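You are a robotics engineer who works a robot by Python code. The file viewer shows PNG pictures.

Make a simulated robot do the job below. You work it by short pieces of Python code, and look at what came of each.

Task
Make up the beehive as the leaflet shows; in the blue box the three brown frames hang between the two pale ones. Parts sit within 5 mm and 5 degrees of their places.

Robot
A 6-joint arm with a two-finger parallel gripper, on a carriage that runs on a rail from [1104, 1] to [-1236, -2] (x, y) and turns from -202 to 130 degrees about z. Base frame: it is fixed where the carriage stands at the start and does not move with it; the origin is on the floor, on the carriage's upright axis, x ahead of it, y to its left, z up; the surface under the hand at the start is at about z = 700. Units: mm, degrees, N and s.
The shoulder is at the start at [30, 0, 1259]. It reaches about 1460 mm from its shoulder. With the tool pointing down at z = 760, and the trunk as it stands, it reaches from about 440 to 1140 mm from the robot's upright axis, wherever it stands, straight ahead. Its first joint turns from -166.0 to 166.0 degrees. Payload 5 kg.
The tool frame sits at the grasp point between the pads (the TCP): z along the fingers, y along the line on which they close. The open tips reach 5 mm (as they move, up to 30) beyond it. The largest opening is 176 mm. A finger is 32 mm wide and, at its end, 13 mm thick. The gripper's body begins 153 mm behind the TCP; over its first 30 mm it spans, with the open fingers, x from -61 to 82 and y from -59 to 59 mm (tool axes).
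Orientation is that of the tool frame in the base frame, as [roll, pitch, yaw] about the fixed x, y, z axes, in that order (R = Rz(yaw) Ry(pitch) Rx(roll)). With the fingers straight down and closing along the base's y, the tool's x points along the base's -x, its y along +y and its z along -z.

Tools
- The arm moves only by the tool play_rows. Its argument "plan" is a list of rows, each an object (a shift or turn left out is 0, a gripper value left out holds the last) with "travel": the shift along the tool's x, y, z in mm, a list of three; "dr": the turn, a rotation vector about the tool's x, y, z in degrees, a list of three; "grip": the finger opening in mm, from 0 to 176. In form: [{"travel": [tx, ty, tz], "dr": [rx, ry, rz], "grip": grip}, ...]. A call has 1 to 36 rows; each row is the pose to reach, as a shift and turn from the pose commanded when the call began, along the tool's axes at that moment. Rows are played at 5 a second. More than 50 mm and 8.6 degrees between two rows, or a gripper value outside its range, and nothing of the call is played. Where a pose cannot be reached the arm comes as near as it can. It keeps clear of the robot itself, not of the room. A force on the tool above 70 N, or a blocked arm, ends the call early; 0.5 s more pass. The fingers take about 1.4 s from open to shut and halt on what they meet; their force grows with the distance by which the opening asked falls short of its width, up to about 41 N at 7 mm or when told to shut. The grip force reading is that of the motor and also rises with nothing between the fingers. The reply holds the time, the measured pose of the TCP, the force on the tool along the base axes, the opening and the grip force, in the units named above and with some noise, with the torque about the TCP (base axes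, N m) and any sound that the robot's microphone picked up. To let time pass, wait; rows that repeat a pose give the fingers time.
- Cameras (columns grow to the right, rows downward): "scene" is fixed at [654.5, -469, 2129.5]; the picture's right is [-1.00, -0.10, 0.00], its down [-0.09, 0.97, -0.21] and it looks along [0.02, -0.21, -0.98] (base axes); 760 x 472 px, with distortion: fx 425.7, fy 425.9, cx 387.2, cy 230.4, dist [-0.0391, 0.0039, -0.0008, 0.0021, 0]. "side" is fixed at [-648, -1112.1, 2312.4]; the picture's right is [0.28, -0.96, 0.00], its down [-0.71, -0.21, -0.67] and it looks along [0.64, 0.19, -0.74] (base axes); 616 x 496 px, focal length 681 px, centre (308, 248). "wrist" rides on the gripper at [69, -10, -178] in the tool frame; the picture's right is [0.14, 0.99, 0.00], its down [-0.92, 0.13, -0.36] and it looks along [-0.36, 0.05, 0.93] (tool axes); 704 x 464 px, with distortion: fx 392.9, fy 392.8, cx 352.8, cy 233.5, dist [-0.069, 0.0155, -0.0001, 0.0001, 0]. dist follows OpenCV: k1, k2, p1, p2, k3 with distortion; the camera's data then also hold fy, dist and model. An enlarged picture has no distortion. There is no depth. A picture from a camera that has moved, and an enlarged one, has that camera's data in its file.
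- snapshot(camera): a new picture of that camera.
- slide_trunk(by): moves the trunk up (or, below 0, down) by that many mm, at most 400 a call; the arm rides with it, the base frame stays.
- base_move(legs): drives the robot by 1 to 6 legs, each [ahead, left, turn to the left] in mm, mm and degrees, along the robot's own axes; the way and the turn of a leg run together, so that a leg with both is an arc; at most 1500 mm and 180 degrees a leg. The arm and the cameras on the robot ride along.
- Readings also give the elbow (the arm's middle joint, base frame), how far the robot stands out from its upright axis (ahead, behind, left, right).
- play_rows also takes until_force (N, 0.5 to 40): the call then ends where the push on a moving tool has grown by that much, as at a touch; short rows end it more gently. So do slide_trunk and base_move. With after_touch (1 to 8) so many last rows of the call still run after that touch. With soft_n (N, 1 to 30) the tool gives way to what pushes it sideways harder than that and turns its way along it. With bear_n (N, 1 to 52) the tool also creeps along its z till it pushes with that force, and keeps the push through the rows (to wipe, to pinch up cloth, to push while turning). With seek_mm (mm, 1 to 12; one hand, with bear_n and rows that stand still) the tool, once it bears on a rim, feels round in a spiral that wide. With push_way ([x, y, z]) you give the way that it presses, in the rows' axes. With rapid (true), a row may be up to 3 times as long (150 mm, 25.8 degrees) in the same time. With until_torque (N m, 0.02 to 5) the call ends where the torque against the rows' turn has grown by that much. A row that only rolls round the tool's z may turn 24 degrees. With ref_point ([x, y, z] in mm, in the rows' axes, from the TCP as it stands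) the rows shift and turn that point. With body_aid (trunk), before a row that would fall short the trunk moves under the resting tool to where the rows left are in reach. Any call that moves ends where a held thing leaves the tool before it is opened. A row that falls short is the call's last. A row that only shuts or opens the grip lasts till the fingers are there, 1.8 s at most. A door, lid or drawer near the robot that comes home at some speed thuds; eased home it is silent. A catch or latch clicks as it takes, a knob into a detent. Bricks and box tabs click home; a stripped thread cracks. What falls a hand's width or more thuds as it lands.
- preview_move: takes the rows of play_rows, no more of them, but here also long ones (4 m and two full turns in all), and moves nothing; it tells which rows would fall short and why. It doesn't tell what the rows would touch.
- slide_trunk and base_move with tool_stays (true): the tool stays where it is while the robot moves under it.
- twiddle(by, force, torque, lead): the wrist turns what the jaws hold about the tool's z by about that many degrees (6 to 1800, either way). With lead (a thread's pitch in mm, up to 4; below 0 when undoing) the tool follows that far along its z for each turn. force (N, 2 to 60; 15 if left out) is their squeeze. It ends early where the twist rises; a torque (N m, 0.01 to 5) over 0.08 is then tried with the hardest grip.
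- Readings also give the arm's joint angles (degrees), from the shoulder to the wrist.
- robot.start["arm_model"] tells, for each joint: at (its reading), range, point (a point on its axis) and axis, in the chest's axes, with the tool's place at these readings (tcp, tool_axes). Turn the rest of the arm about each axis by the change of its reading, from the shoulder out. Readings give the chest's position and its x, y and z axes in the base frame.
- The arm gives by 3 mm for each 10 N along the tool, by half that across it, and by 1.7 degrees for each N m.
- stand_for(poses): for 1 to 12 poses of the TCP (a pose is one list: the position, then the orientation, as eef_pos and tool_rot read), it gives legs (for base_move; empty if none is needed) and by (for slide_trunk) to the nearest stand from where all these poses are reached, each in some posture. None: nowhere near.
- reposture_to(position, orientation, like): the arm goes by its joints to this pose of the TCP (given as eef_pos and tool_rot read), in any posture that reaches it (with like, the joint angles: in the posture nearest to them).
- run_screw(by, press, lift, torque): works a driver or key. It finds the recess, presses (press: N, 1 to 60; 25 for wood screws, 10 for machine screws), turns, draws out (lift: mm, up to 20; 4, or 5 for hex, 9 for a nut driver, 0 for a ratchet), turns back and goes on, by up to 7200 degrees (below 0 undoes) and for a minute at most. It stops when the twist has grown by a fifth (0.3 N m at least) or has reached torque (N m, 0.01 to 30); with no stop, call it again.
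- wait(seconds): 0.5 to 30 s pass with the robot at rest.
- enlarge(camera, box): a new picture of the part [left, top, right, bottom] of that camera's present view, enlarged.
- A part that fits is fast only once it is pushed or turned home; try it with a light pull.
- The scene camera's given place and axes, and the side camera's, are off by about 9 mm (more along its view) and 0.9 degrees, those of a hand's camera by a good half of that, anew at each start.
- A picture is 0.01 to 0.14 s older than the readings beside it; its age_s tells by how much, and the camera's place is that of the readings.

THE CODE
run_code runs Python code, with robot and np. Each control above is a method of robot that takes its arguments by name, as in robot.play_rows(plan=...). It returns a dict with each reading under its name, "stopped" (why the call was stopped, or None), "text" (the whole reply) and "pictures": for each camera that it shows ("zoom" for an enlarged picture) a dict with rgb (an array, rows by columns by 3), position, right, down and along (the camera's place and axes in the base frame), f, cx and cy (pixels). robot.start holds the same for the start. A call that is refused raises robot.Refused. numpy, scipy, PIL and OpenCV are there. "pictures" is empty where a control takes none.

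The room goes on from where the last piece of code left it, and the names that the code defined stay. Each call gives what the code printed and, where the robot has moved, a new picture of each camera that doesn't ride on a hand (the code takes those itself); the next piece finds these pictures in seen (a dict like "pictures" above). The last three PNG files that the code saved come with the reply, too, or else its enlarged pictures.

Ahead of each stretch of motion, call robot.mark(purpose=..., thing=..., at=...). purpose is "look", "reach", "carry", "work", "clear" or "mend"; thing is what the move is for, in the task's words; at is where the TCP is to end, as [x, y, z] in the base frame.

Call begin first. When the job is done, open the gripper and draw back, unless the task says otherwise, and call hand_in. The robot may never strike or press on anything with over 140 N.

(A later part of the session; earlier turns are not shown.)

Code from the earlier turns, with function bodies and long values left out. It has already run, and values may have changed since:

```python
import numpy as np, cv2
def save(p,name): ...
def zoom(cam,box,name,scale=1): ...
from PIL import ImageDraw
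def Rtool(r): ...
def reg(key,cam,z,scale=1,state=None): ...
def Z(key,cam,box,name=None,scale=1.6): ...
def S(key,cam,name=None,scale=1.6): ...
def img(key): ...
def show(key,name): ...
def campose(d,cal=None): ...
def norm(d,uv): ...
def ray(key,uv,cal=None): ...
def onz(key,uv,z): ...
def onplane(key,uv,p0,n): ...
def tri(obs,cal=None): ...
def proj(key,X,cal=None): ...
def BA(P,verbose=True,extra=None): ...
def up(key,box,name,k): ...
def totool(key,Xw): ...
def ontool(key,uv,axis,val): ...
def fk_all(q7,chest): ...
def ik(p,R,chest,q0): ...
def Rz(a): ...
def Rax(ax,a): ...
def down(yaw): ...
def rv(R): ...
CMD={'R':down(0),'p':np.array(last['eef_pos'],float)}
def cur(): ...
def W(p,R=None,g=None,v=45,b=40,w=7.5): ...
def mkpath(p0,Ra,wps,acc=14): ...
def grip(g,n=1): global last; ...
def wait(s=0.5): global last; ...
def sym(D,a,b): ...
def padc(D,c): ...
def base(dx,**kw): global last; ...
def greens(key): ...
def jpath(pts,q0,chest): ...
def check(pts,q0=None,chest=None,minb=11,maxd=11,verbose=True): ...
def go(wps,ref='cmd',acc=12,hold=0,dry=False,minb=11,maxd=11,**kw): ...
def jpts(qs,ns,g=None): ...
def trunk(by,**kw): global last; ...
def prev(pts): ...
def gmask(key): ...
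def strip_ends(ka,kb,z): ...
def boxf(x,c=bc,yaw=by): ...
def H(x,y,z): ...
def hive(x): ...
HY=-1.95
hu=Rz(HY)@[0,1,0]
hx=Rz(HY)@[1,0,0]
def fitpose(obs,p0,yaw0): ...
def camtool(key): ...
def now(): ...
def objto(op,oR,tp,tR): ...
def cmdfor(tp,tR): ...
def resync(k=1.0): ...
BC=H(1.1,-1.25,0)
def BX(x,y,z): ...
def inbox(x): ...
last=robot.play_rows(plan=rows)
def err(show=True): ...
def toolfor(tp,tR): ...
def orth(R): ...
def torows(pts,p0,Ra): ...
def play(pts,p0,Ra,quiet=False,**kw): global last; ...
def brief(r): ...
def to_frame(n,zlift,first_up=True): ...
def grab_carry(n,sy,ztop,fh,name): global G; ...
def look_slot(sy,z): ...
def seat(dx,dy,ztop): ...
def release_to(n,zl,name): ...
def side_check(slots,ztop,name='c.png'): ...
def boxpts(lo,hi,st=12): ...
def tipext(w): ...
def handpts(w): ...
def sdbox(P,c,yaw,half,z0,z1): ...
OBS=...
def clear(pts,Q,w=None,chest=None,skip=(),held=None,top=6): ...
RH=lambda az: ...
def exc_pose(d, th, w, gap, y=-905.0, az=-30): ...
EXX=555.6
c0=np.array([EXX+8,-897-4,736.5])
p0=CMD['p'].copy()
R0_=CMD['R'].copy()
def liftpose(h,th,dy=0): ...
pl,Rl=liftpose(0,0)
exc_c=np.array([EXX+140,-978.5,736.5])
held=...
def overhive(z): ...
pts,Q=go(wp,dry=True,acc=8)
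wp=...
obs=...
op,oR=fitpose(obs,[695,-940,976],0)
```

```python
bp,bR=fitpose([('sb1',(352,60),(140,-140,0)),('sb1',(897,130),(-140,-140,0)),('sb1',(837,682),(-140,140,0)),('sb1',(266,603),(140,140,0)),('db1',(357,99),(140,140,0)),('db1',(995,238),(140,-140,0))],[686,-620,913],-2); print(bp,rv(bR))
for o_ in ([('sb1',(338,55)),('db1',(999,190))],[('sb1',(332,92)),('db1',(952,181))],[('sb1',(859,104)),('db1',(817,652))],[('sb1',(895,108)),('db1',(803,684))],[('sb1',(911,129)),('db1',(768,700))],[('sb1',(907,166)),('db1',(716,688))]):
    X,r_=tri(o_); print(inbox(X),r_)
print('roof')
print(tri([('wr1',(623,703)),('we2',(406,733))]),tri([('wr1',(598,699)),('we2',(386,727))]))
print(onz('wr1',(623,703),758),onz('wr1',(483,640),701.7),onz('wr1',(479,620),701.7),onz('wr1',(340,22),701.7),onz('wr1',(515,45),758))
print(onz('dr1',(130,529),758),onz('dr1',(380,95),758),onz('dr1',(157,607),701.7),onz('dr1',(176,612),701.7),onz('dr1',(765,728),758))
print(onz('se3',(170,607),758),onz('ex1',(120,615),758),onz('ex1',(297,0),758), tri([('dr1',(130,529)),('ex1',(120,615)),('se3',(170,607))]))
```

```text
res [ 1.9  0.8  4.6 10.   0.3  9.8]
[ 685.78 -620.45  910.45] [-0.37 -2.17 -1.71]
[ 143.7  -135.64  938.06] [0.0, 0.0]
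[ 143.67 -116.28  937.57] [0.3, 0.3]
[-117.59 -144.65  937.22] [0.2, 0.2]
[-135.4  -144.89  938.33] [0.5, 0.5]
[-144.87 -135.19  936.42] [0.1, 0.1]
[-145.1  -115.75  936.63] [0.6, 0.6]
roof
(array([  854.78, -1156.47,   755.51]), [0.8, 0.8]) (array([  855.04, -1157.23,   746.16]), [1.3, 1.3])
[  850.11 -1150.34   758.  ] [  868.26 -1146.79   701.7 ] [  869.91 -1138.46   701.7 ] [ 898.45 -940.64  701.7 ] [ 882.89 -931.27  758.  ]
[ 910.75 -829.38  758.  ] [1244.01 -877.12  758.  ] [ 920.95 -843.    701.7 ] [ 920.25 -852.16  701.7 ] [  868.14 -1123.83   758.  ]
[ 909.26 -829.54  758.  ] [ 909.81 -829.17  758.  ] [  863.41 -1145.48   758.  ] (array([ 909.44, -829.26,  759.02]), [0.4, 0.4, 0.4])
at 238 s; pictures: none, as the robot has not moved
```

```python
OBS['hive']=(BC[:2],HY,[153,146],700,938)
pm,Rm=now(); EG=dict(p=Rm.T@(op-pm),R=Rm.T@oR)     # excluder in the tool
BC=np.array([686.2,-620.2,BC[2]]) if len(BC)==3 else np.array([686.2,-620.2]); print(BX(0,0,913),HY)
def exc_target(hnear,tilt):
    R=Rax(hu,tilt)@Rz(HY+0.1); far=BX(140,0,0); 
    p=BX(0.3,0,913+hnear)-R@np.array([0,0,-4.]); p[2]=913+hnear-(R@np.array([-140,0,-4.]))[2]
    Rt=R@EG['R'].T; return p-Rt@EG['p'],Rt
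base(250,tool_stays=True); err()
pt,Rt=exc_target(52,4.4)
c=CMD['p'].copy()
wp=[W((c+pt)/2*[1,1,0]+[0,0,985],Rt,v=35,w=3,b=60),W(pt+[0,0,10],Rt,v=35,b=8),W(pt,Rt,v=10)]
pts,Q=go(wp,dry=True,acc=8); held=np.array([EG['p']+EG['R']@[sx,sy,sz] for sx in np.linspace(-140,140,15) for sy in np.linspace(-140,140,15) for sz in (-4,4)]); clear(pts,Q,8,held=held)
assert prev(pts)
go(wp,acc=8,hold=1); err()
Z('sb2','scene',[320,205,450,335],'a.png',1.6); Z('db2','side',[200,145,345,275],'b.png',1.8); S('wb2','wrist','c.png',1.7)
```

```text
[ 686.2 -620.2  913. ] -1.95
t 244.0 pos [544.2, -852.7, 978.5] rot [89.6, 0.2, 59.7] F [1.0, -0.2, -2.9] T [0.17, 0.34, -0.01] w 8.2 gf 40.5 stop  
[739.8, 1.6, -0.2] [741.3, 1.5, 1037.1] [[1.0, -0.0009, 0.0], [0.0009, 1.0, 0.0], [0.0, 0.0, 1.0]]
cmd [ 550.25 -853.62  978.78]
err [-5.73  0.65  0.63] [-0.38 -0.26 -0.29]
check True 14 rows; min bend 91.0 max step [2.2 1.6 0.  4.1 2.3 0.3 3. ] err 0.0 end [145.  48.   0. 124.  67.  91. -84.] elbow range 92.0 124.0
[((1.4, 13), ('knuckles', 'hive')), ((5.5, 13), ('held', 'hive')), ((12.9, 13), ('tips', 'hive')), ((52.3, 0), ('held', 'shelf')), ((81.5, 0), ('body', 'hive')), ((88.7, 13), ('held', 'rack'))]
every row is in reach
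t 247.4 pos [538.8, -529.8, 969.9] rot [92.0, 2.2, 57.8] F [0.4, 0.6, -2.6] T [0.15, 0.33, 0.01] w 8.2 gf 41.1 stop  
err [-3.93  0.15 -0.13] [-0.3  -0.15 -0.26]
at 247 s; pictures: scene, side, a.png, b.png, c.png
```

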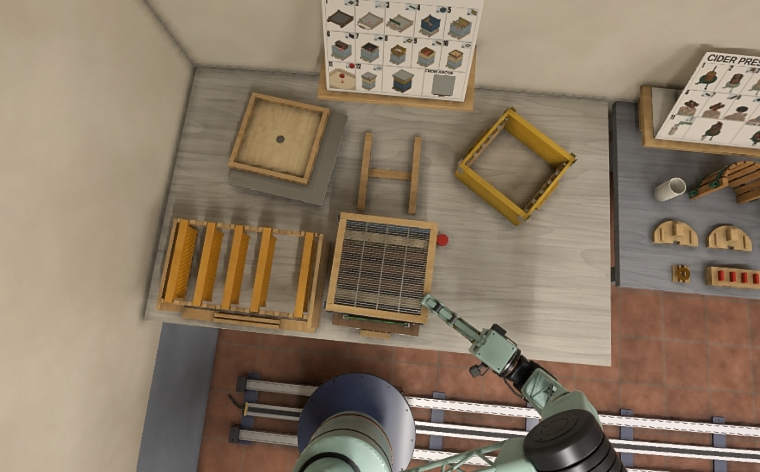

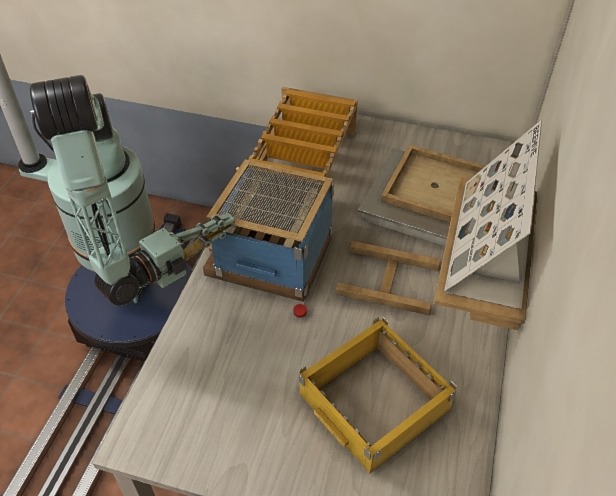

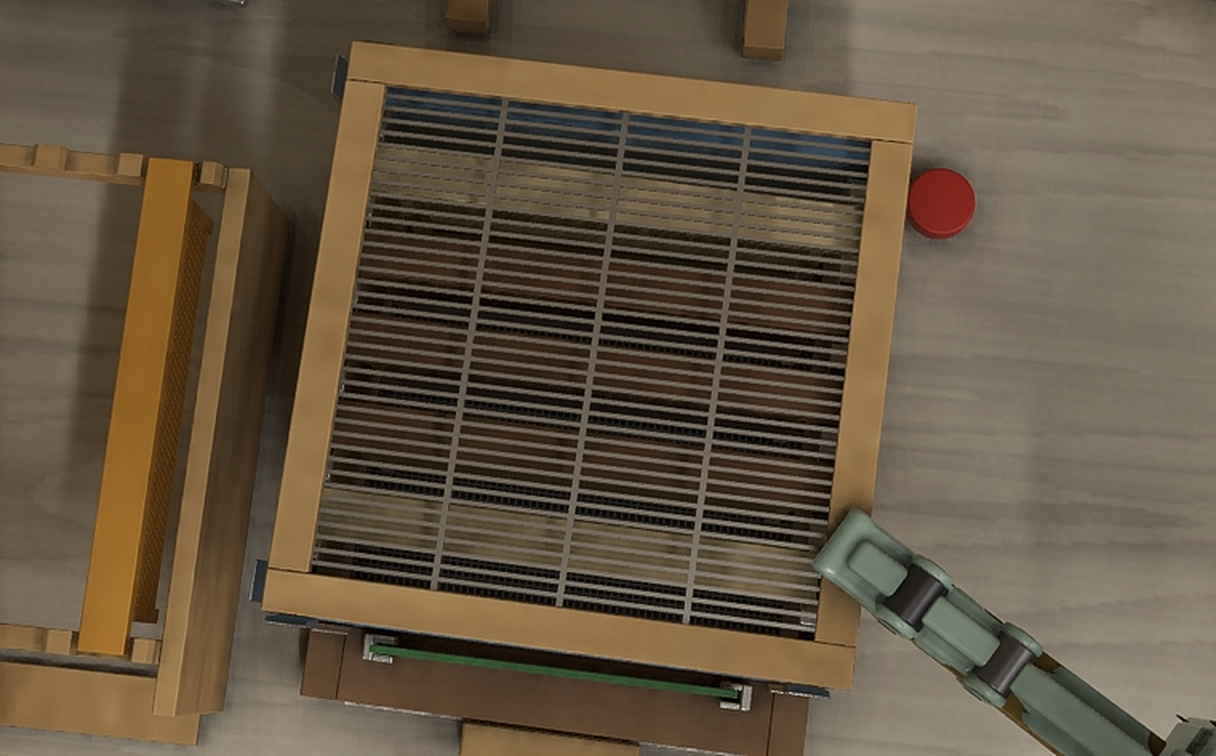

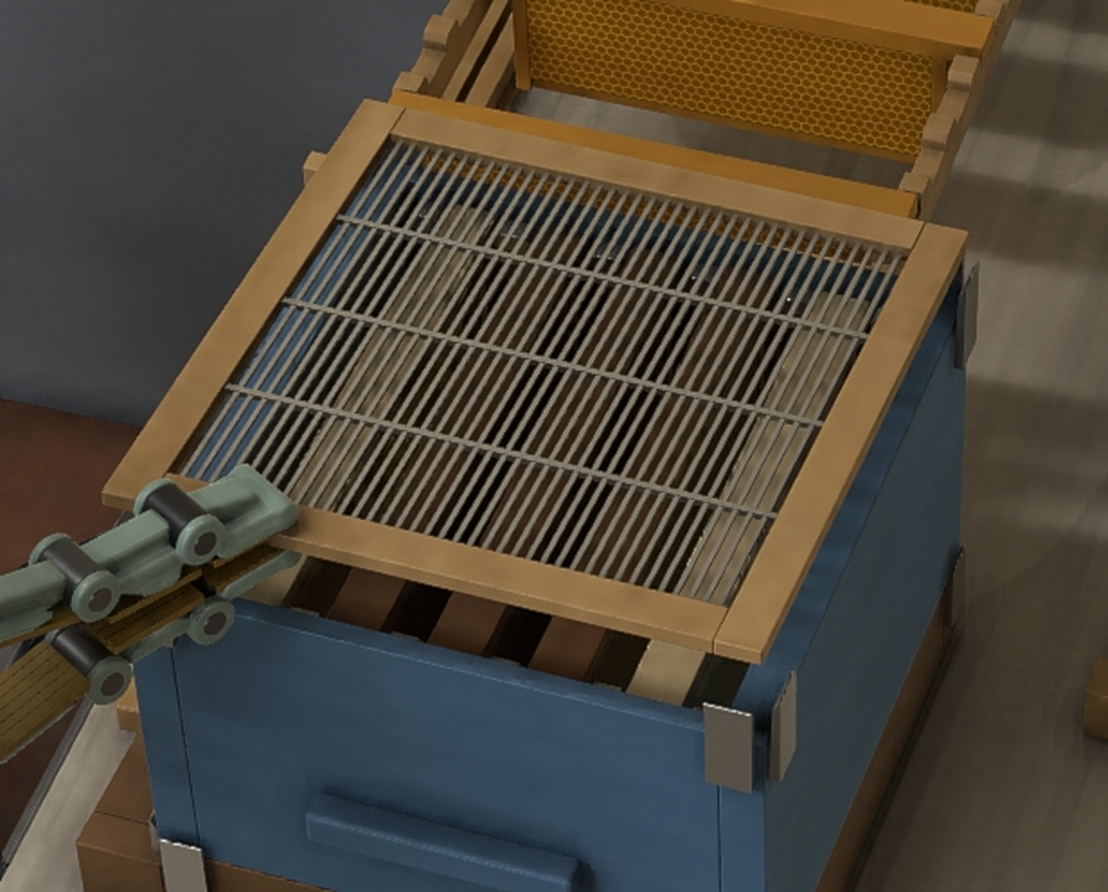

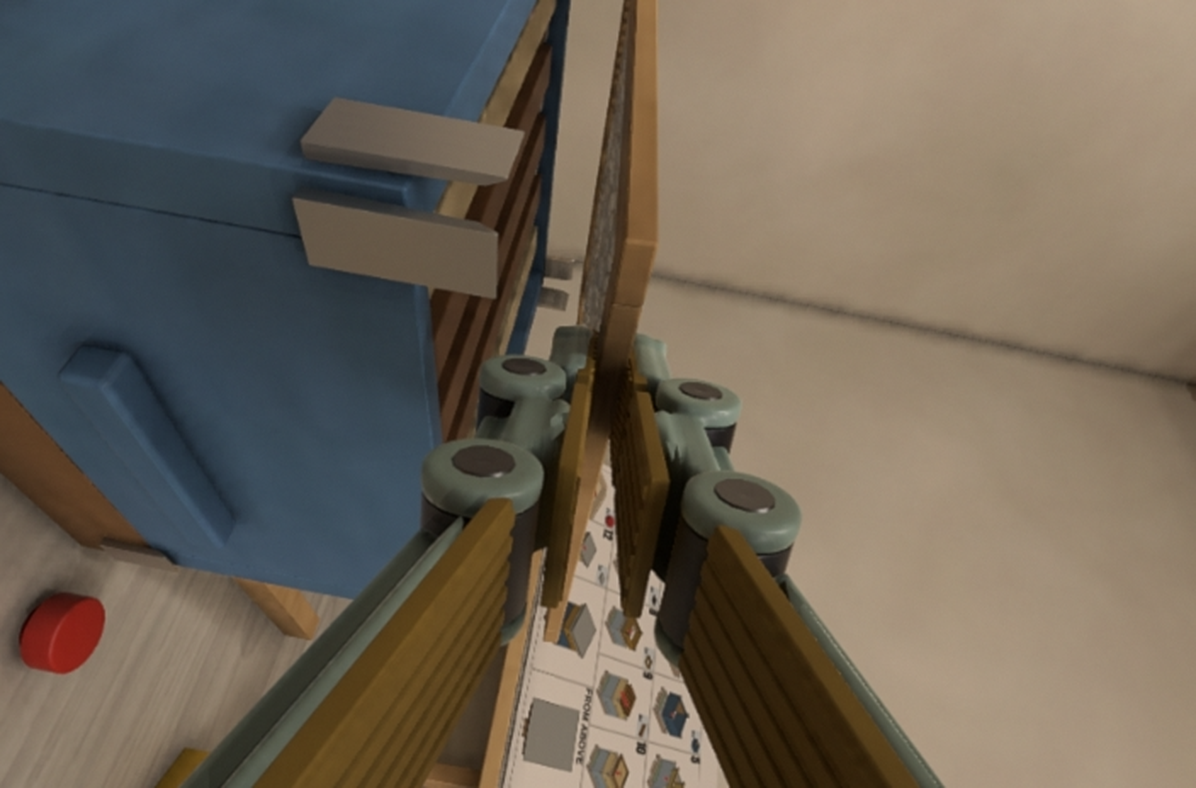

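```python
obs=[('sb2',(352,41),(140,-140,4)),('sb2',(917,104),(-140,-140,4)),('sb2',(852,690),(-140,140,4)),('sb2',(261,609),(140,140,4)),
('db2',(364,99),(140,140,4)),('db2',(104,489),(-140,140,4)),('db2',(763,653),(-140,-140,4)),('db2',(968,232),(140,-140,4)),('wb2',(657,243),(-140,140,4)),('wb2',(626,239),(-140,140,-4)),('wb2',(545,641),(-140,-140,-4))]
op,oR=fitpose(obs,[686,-620,958],-2); print(inbox(op),rv(Rz(-HY)@oR))
pm,Rm=now(); print('from hand',inbox(pm+Rm@EG['p']),rv(Rz(-HY)@Rm@EG['R']))
for sx,sy in ((1,1),(1,-1),(-1,1),(-1,-1)): print(sx,sy,inbox(op+oR@[140*sx,140*sy,-4]))
print('near tab',inbox(onplane('wb2',(496,297),BX(-145,0,0),hx)),inbox(onplane('wb2',(496,232),BX(-145,0,0),hx)),'box top edge',inbox(onplane('wb2',(422,290),BX(-140,0,0),hx)),inbox(onplane('wb2',(440,430),BX(-140,0,0),hx)),'corner',inbox(onplane('wb2',(411,182),BX(-140,0,0),hx)))
print('far tab',inbox(onplane('wb2',(567,310),BX(0,-145,0),hu)),inbox(onplane('wb2',(572,280),BX(144,0,0),hx)))
print(inbox(tri([('wb2',(496,297)),('sb1',(841,640))])[0]))
```

```text
res [0.5 0.8 1.3 2.  1.2 3.4 1.  2.8 3.2 1.2 1.8]
[ -3.56   0.2  958.68] [-0.07  4.06 -0.11]
from hand [ -3.75  -0.13 958.67] [-0.3   4.17 -0.15]
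1 1 [136.06 139.93 944.59]
1 -1 [ 135.55 -140.07  944.95]
-1 1 [-143.24  140.46  964.44]
-1 -1 [-143.74 -139.54  964.79]
near tab [-145.    116.73  935.88] [-145.    136.98  935.63] box top edge [-140.    109.38  915.07] [-140.     45.13  916.21] corner [-140.    142.58  915.  ]
far tab [ 117.94 -145.    936.32] [ 144.   -136.15  935.42]
[-139.79  115.42  934.96]
at 247 s; pictures: none, as the robot has not moved
```

```python
resync(1.0); c=CMD['p'].copy()
r=go([W(c+hx*4.0+[0,0,-3],CMD['R'],v=4,b=2),W(c+hx*4.0+[0,0,-31],CMD['R'],v=4.5)],acc=3,until_force=4); err()
pm,Rm=now()
for sx,sy in ((1,1),(1,-1),(-1,1),(-1,-1)): print(sx,sy,inbox(pm+Rm@(EG['p']+EG['R']@[140*sx,140*sy,-4])))
Z('sb3','scene',[320,205,450,335],'a.png',1.6); Z('db3','side',[200,145,345,275],'b.png',1.8); S('wb3','wrist','c.png',1.7)
```

```text
resync [-3.93  0.15 -0.13] [-0.3  -0.15 -0.26]
t 249.8 pos [543.3, -528.5, 940.1] rot [91.9, 2.1, 57.9] F [0.1, 1.1, -2.4] T [0.22, 0.33, -0.01] w 8.2 gf 40.8 stop stopped in row 9: the force on the tool changed by as much a 
err [1.12 1.18 0.42] [ 0.06 -0.04  0.08]
1 1 [141.55 140.73 915.62]
1 -1 [ 141.14 -139.27  916.66]
-1 1 [-137.69  141.22  936.25]
-1 -1 [-138.1  -138.77  937.29]
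at 250 s; pictures: scene, side, a.png, b.png, c.png
```

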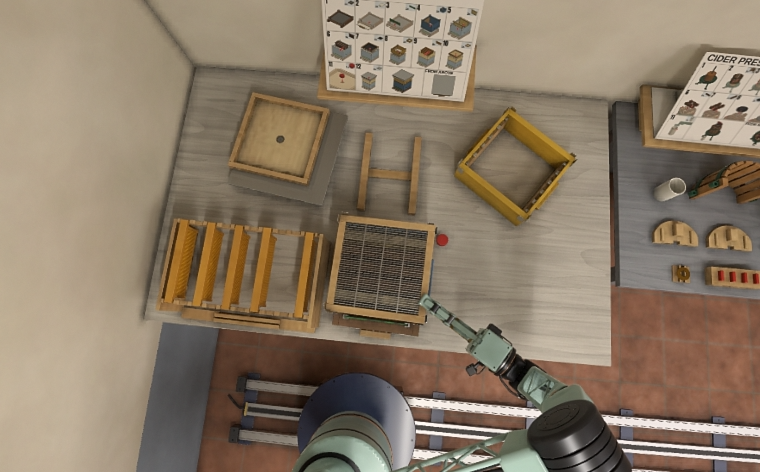

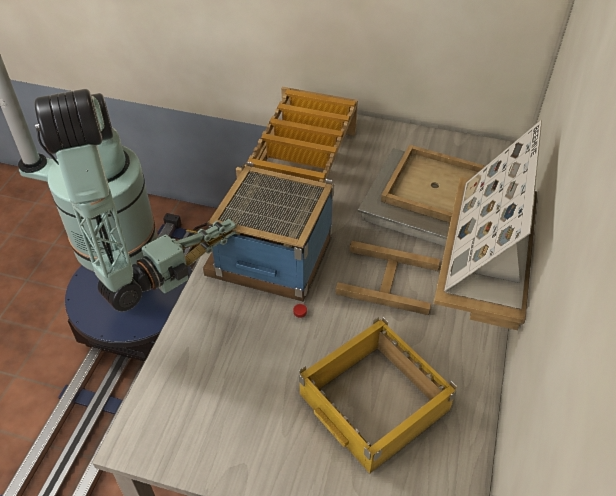

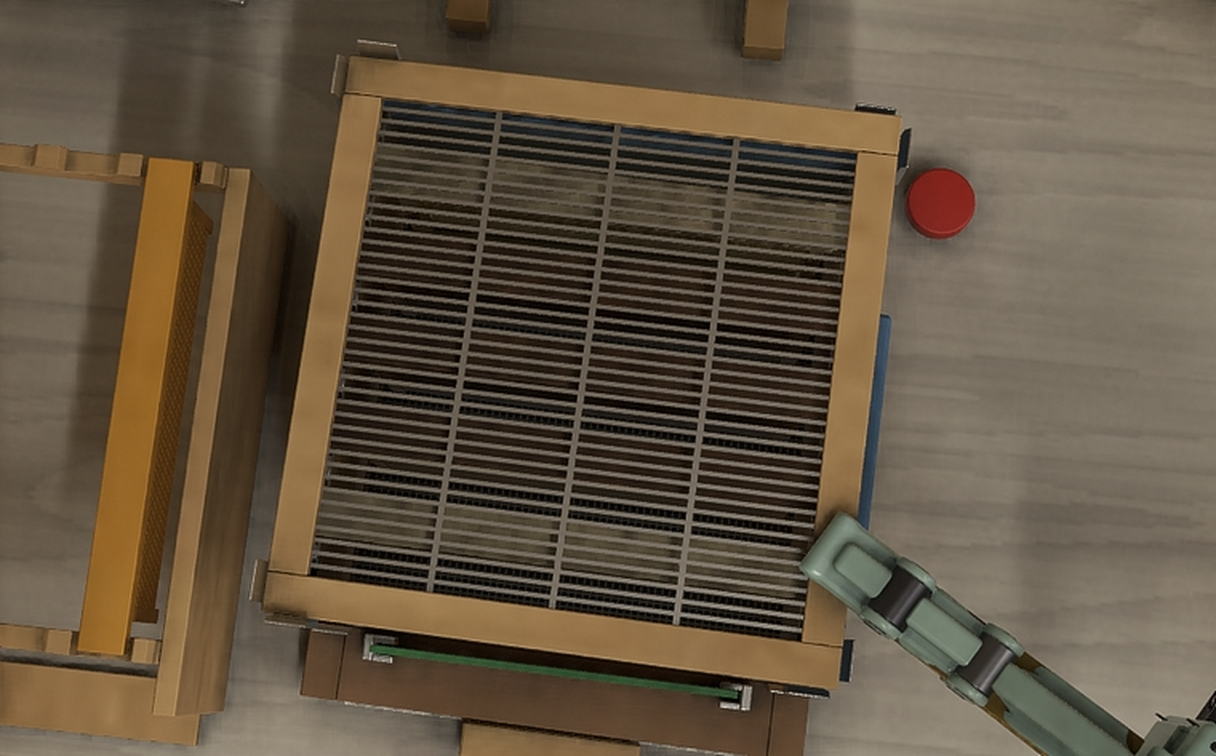

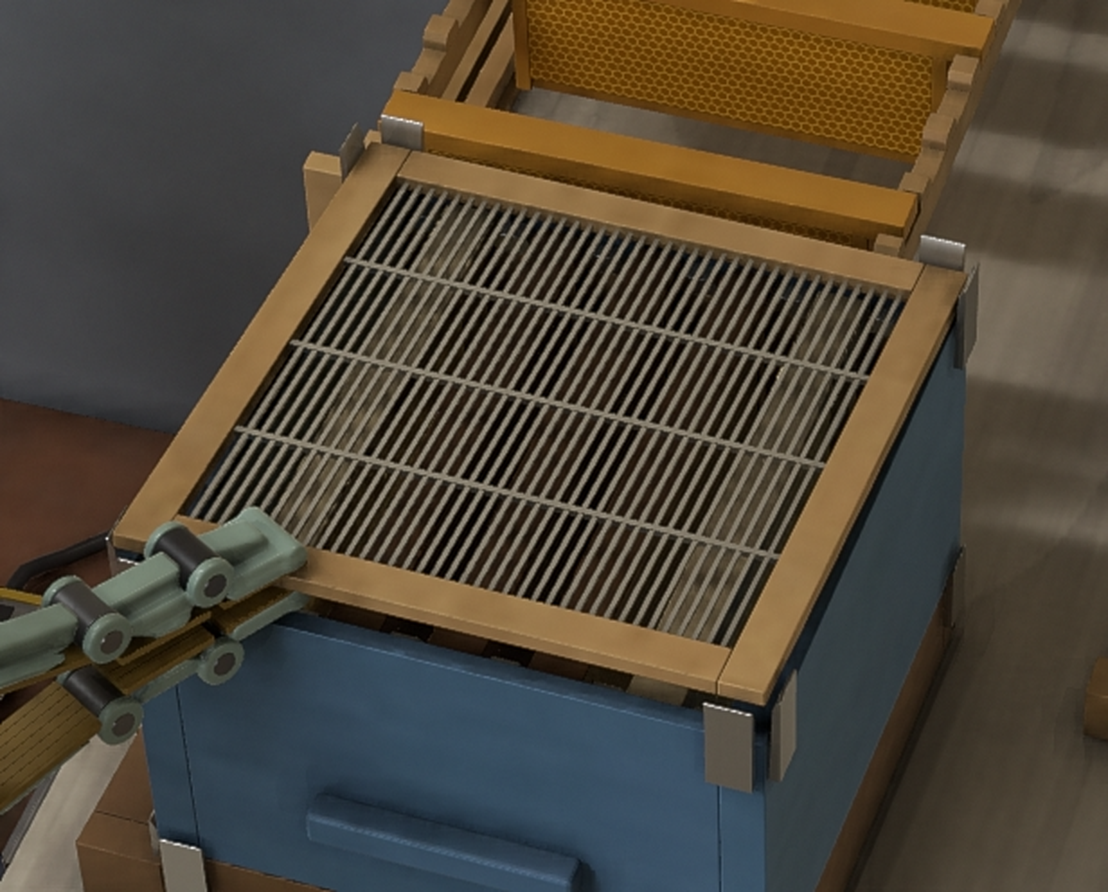

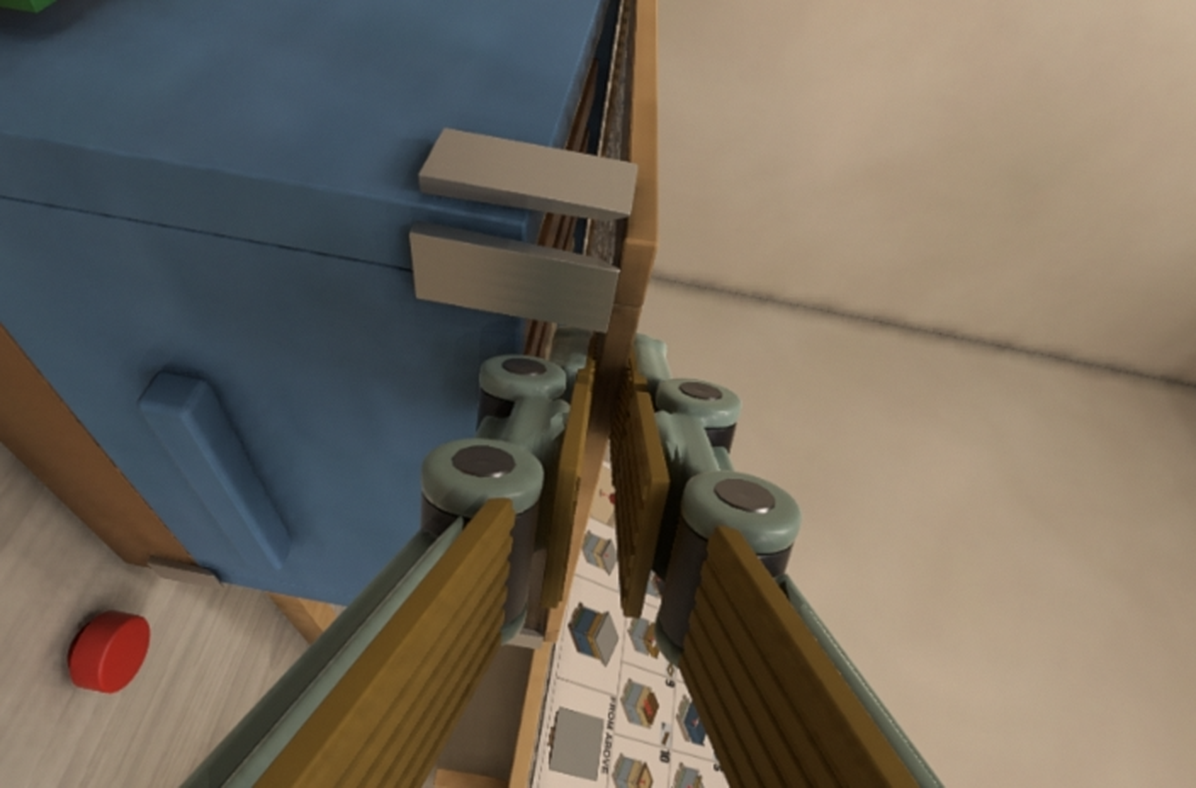

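```python
c=CMD['p'].copy(); Rc=CMD['R'].copy()
e=c+Rc@(EG['p']+EG['R']@[-140,81,-4]); print(inbox(e))
c1=c+Rc[:,1]*7.0
def relpose(th,dx,dz):
    D=Rax(hu,th); return e+D@(c1-e)-hx*dx+[0,0,dz],D@Rc
pts=[(*relpose(0,0,1.0),22.)]+[(*relpose(t,x_,z_),22.) for t,x_,z_ in [(1.5,0,1.5),(6,0,2),(12,0,2.5),(18,0.5,3),(24,1.5,3),(28,4,3),(30,8,3),(30,12,2.5),(30,16,1),(30,20,-1),(30,24,-2),(30,30,-2),(30,38,0),(30,42,2)]]
ok,Q=check(pts); 
for p_,R_,g_ in pts:
    P=inbox_=np.array([inbox(q) for q in p_+np.vstack([handpts(22)['tips'],handpts(22)['knuckles']])@R_.T]); m=(P[:,0]>-140.5)&(P[:,0]<-129.5)
    print(P[m,2].min().round(1) if m.any() else None,end=' ')
assert ok
robot.mark(purpose='clear',thing='queen excluder',at=list(pts[-1][0]))
play(pts,c,Rc); err()
Z('sb4','scene',[320,205,450,335],'a.png',1.6); Z('db4','side',[200,145,345,275],'b.png',1.8); S('wb4','wrist','c.png',1.7)
```

```text
[-139.37   80.72  935.63]
check True 15 rows; min bend 68.2 max step [0.7 3.  0.  1.  0.7 4.6 1.1] err 0.0 end [145.  36.   0. 125.  64.  70. -90.] elbow range 124.0 128.0
923.4 923.7 923.1 922.6 921.6 918.8 916.7 914.0 913.5 923.0 921.0 938.4 938.4 951.4 None t 253.3 pos [508.5, -527.1, 951.0] rot [118.6, 16.3, 62.2] F [0.8, 0.3, -0.4] T [0.0, 0.04, -0.05] w 22.4 gf 0.0 stop  
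err [-0.25  1.    0.68] [ 0.12 -0.19 -0.07]
at 253 s; pictures: scene, side, a.png, b.png, c.png
```

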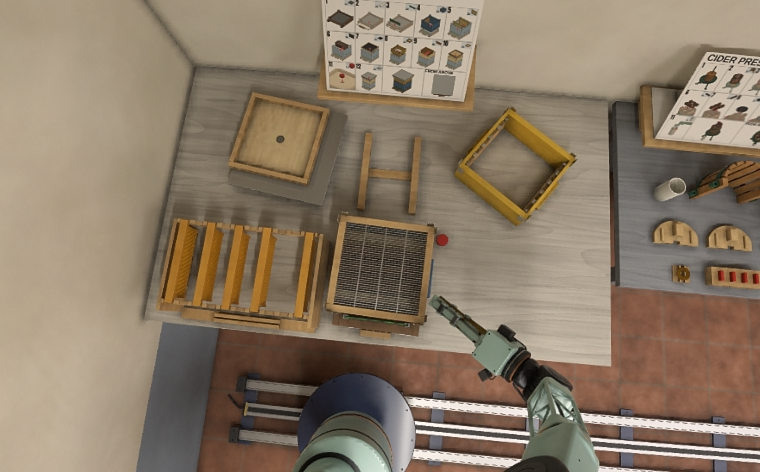

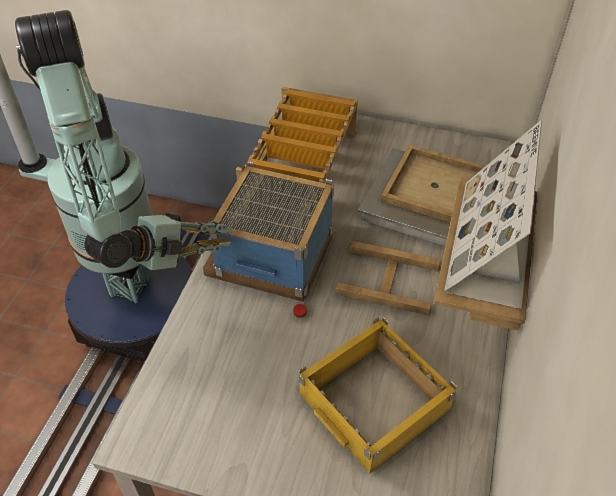

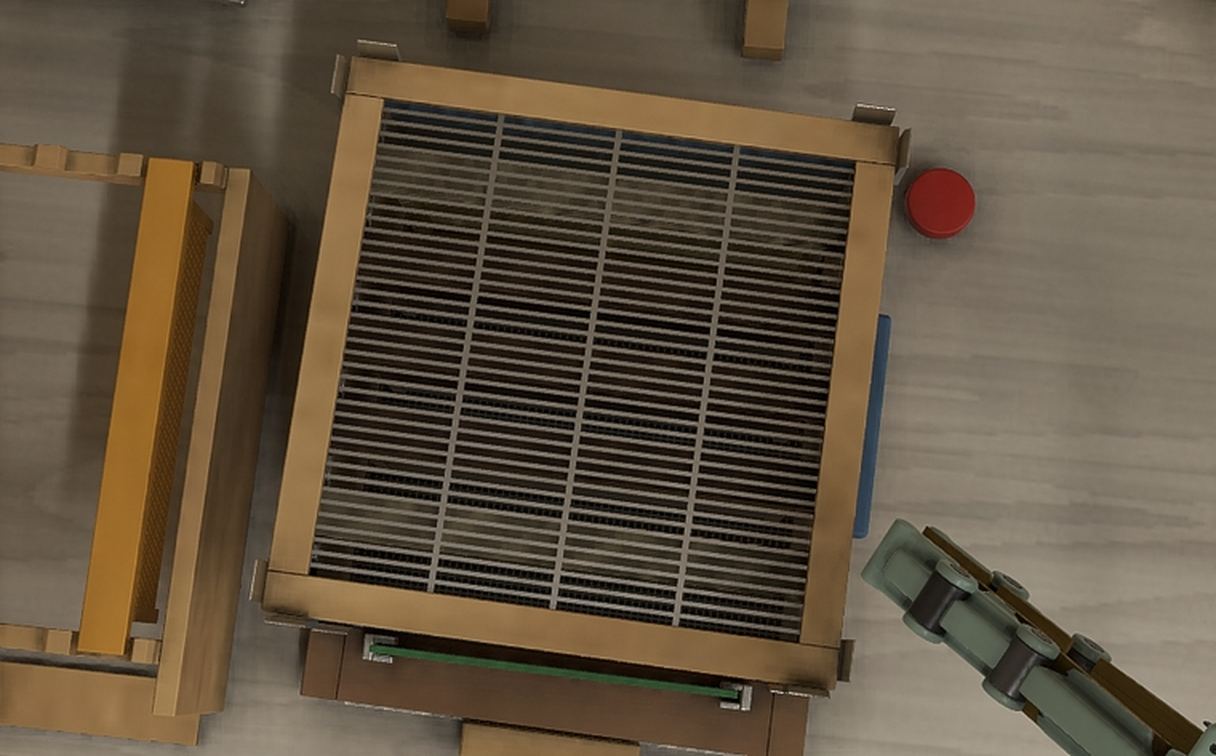

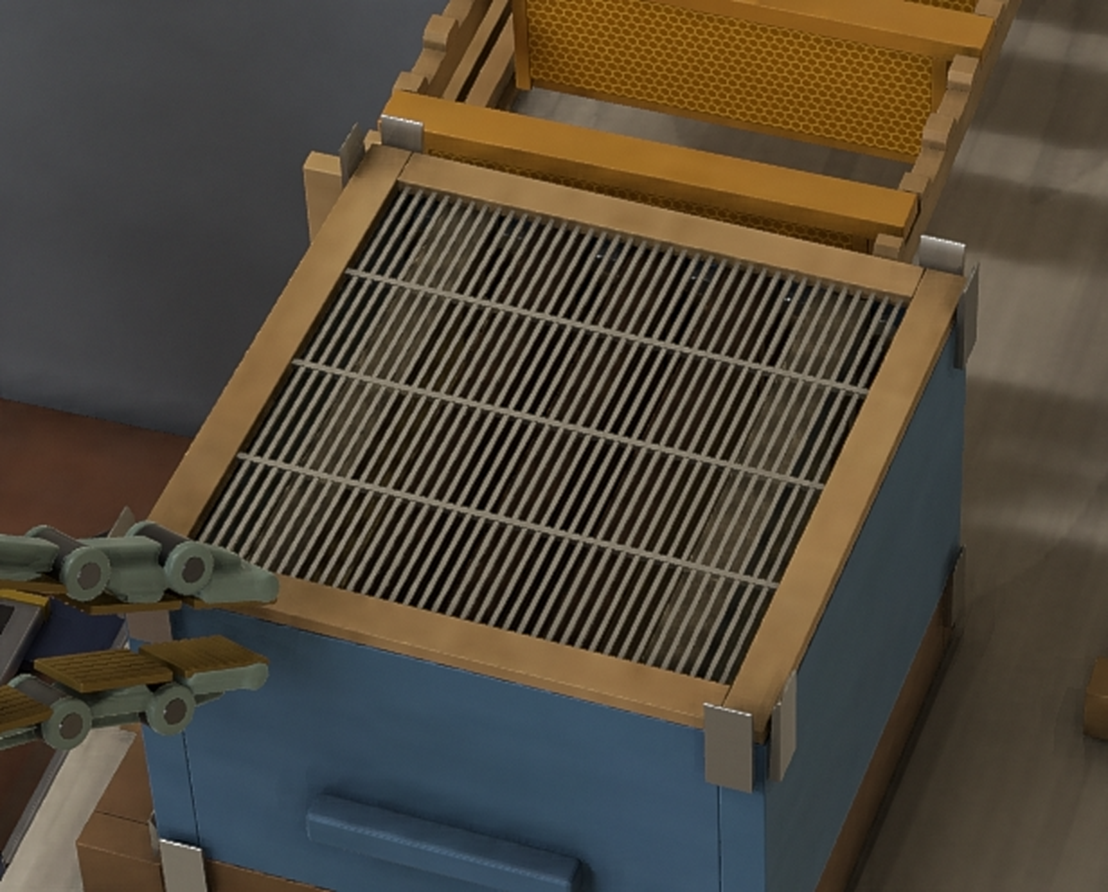

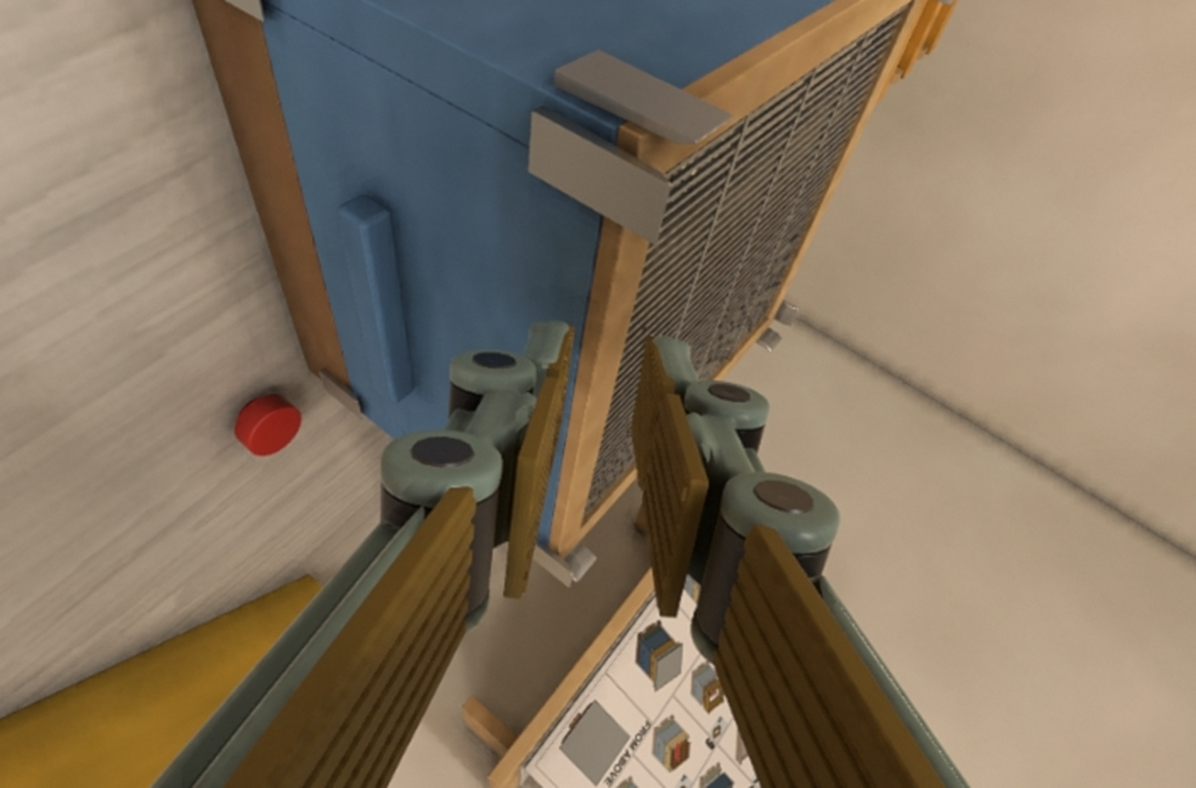

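```python
Z('sy1','scene',[445,100,590,232],'a.png',1.6); Z('dy1','side',[290,310,470,480],'b.png',1.8); Z('wp1','wrist',[120,215,200,285],'c.png',1.7)
```

```text
at 253 s; pictures: a.png, b.png, c.png
```

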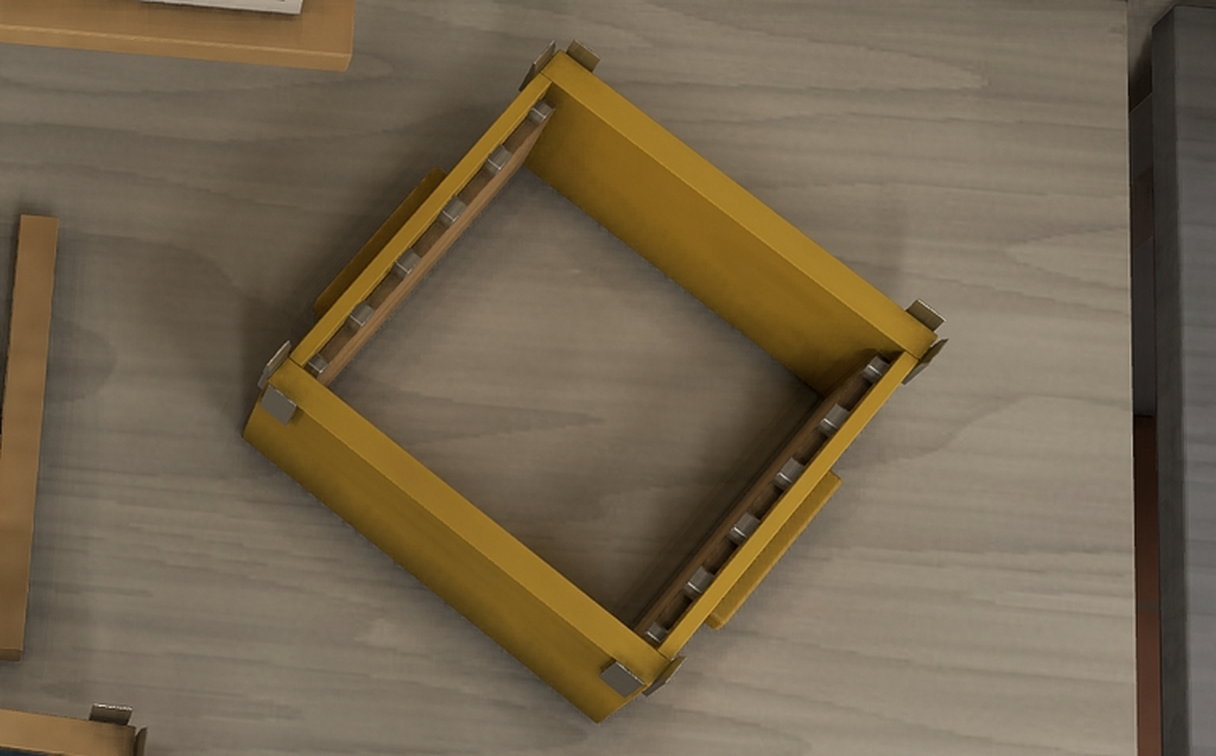

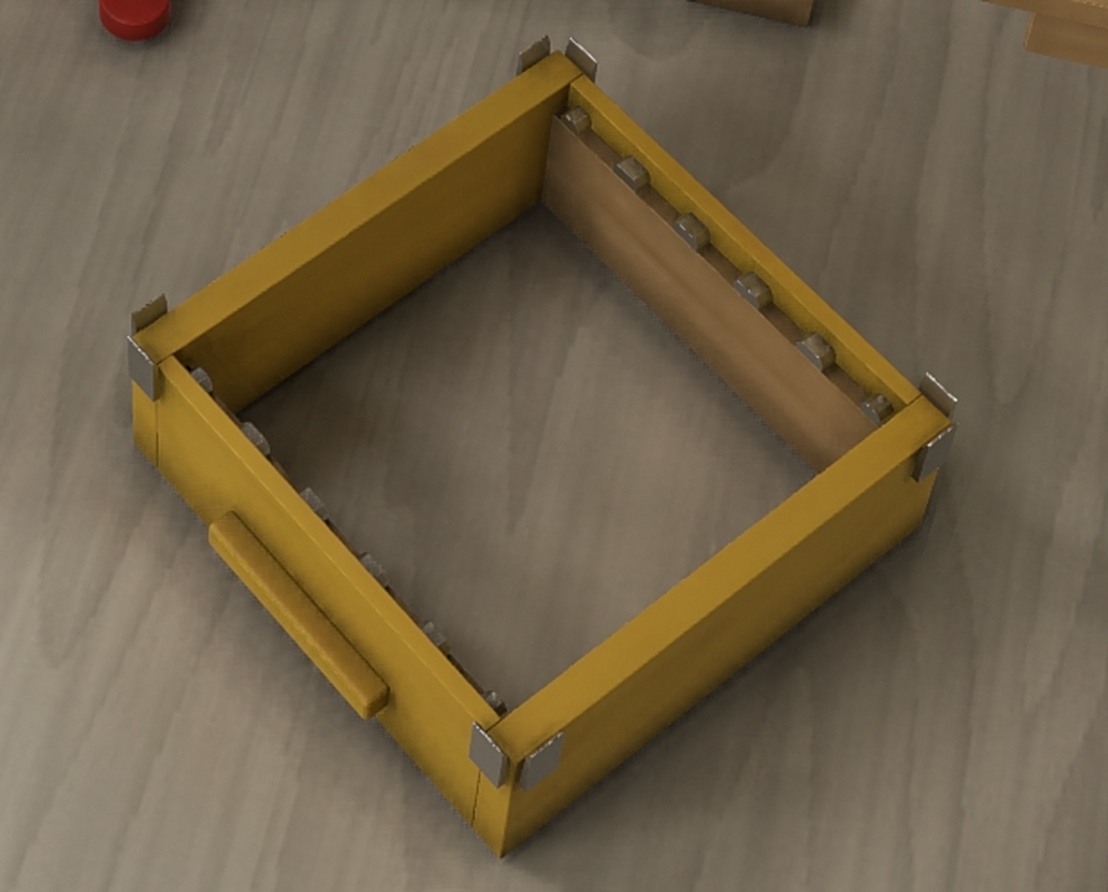

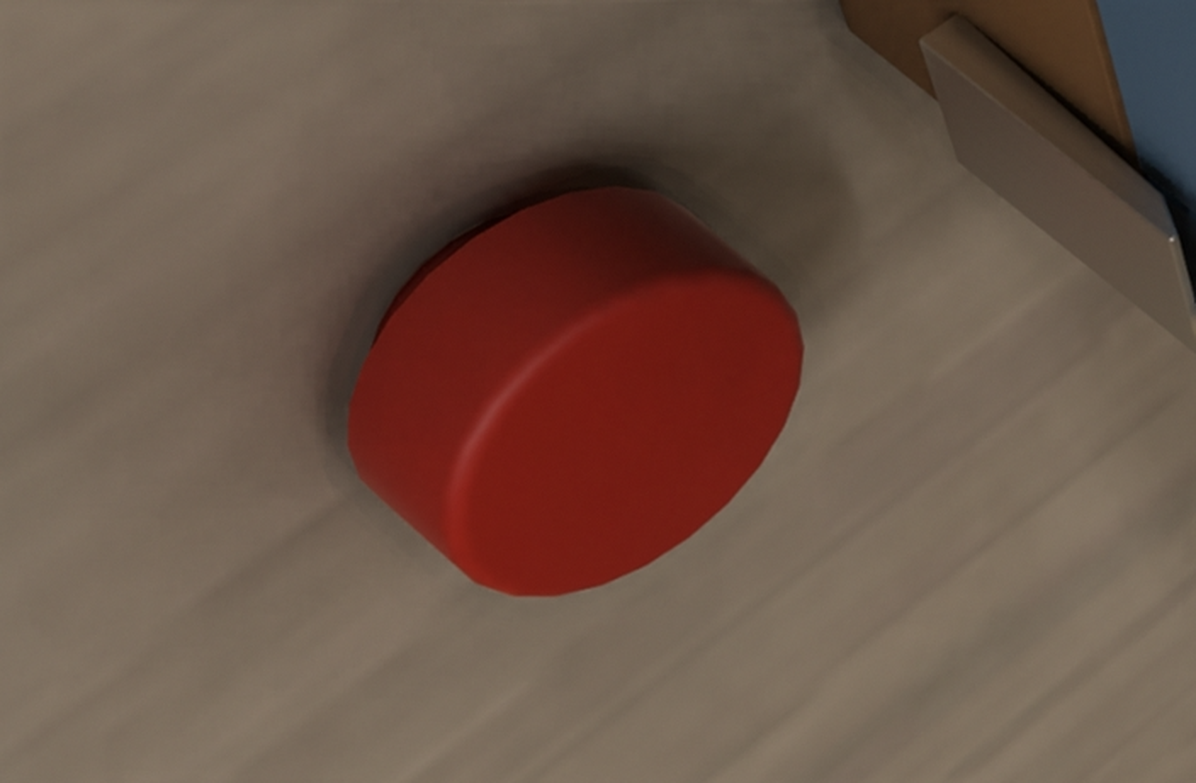

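```python
for hh in (96,98,100,102):
    obs=[('sy1',(271,380),(140,140,hh)),('sy1',(561,51),(140,-140,hh)),('sy1',(938,337),(-140,-140,hh)),('sy1',(646,685),(-140,140,hh)),('sy1',(244,435),(140,140,0)),('sy1',(598,722),(-140,140,0)),
     ('dy1',(557,51),(140,140,hh)),('dy1',(951,423),(140,-140,hh)),('dy1',(515,761),(-140,-140,hh)),('dy1',(131,336),(-140,140,hh)),('dy1',(501,856),(-140,-140,0)),('dy1',(135,444),(-140,140,0)),('dy1',(922,526),(140,-140,0))]
    yp,yR=fitpose(obs,[275,-1027,702],-35.5); print(hh,yp,rv(yR))
YH=100.; yp,yR=fitpose([(k,uv,(m[0],m[1],YH if m[2] else 0)) for k,uv,m in obs],[275,-1027,702],-35.5)
YY=rv(yR)[2]; yc=(yp+yR@[0,0,50])*[1,1,0]
gp=yc+Rz(YY)@[0,130,0]+[0,0,701.7+YH-82+29]; Rg=down(YY); print(gp,YY)
c=CMD['p'].copy()
wp=[W(c+[-35,-10,15],CMD['R'],g=48,v=30,b=25),W(gp+[15,60,165],Rg,v=42,w=7.5,b=45),W(gp+[0,0,112],Rg,v=30,b=10),W(gp+[0,0,95],Rg,v=15)]
pts,Q=go(wp,dry=True); clear(pts,Q,22,top=8); ok=prev(pts)
if ok and check(pts)[0]:
    robot.mark(purpose='reach',thing='yellow box',at=list(gp))
    go(wp); err(); S('wy1','wrist','a.png',1.7)
    im=img('wy1'); dr=ImageDraw.Draw(im)
    for m in [(140,140),(140,120),(60,140),(60,120),(-60,140),(-60,120),(-100,140),(-100,120),(140,-140),(130,120)]:
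        u,v=proj('wy1',yc+Rz(YY)@[m[0],m[1],701.7+YH])[0]; dr.line([u-6,v,u+6,v],fill=(255,0,0)); dr.line([u,v-6,u,v+6],fill=(255,0,0))
    im.save('a.png')
```

```text
res [6.3 2.3 2.  3.2 2.  2.  2.4 2.5 0.9 1.  0.7 4.3 1.4]
96 [  273.47 -1028.48   702.37] [ -0.51   0.48 -35.79]
res [5.9 2.7 2.2 3.2 2.7 2.4 2.1 2.7 0.7 0.8 2.2 2.6 0.7]
98 [  273.54 -1028.54   700.85] [ -0.52   0.4  -35.77]
res [5.6 3.2 2.4 3.3 3.4 3.1 2.2 3.2 0.7 0.7 3.7 1.2 1.1]
100 [  273.65 -1028.56   699.35] [ -0.51   0.29 -35.74]
res [5.2 3.6 2.3 3.3 4.3 4.  3.  3.7 0.7 0.7 5.  0.9 1.8]
102 [  273.97 -1028.52   697.89] [ -0.43   0.13 -35.72]
res [5.6 3.2 2.4 3.3 3.4 3.1 2.2 3.2 0.7 0.7 3.7 1.2 1.1]
[ 349.97 -922.71  748.7 ] -35.744465576986194
check True 20 rows; min bend 62.2 max step [2.7 2.9 0.  4.6 5.3 1.2 2.2] err 0.0 end [115.  58.   0.  58.   0.  64. -79.] elbow range 58.0 124.0
[((-4.2, 19), ('tips', 'yellow')), ((17.3, 0), ('tips', 'hive')), ((33.8, 19), ('knuckles', 'yellow')), ((46.4, 0), ('knuckles', 'hive')), ((112.1, 19), ('tips', 'table')), ((150.1, 19), ('knuckles', 'table')), ((154.5, 0), ('body', 'hive')), ((156.0, 19), ('body', 'shelf'))]
every row is in reach
check True 20 rows; min bend 62.2 max step [2.7 2.9 0.  4.6 5.3 1.2 2.2] err 0.0 end [115.  58.   0.  58.   0.  64. -79.] elbow range 58.0 124.0
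t 257.8 pos [349.9, -922.5, 842.8] rot [179.8, 0.0, 144.0] F [-0.1, 0.0, 0.4] T [-0.02, 0.01, 0.0] w 48.5 gf 0.0 stop  
err [ 0.04 -0.08 -0.06] [ 0.13 -0.18 -0.21]
at 258 s; pictures: scene, side, a.png
```

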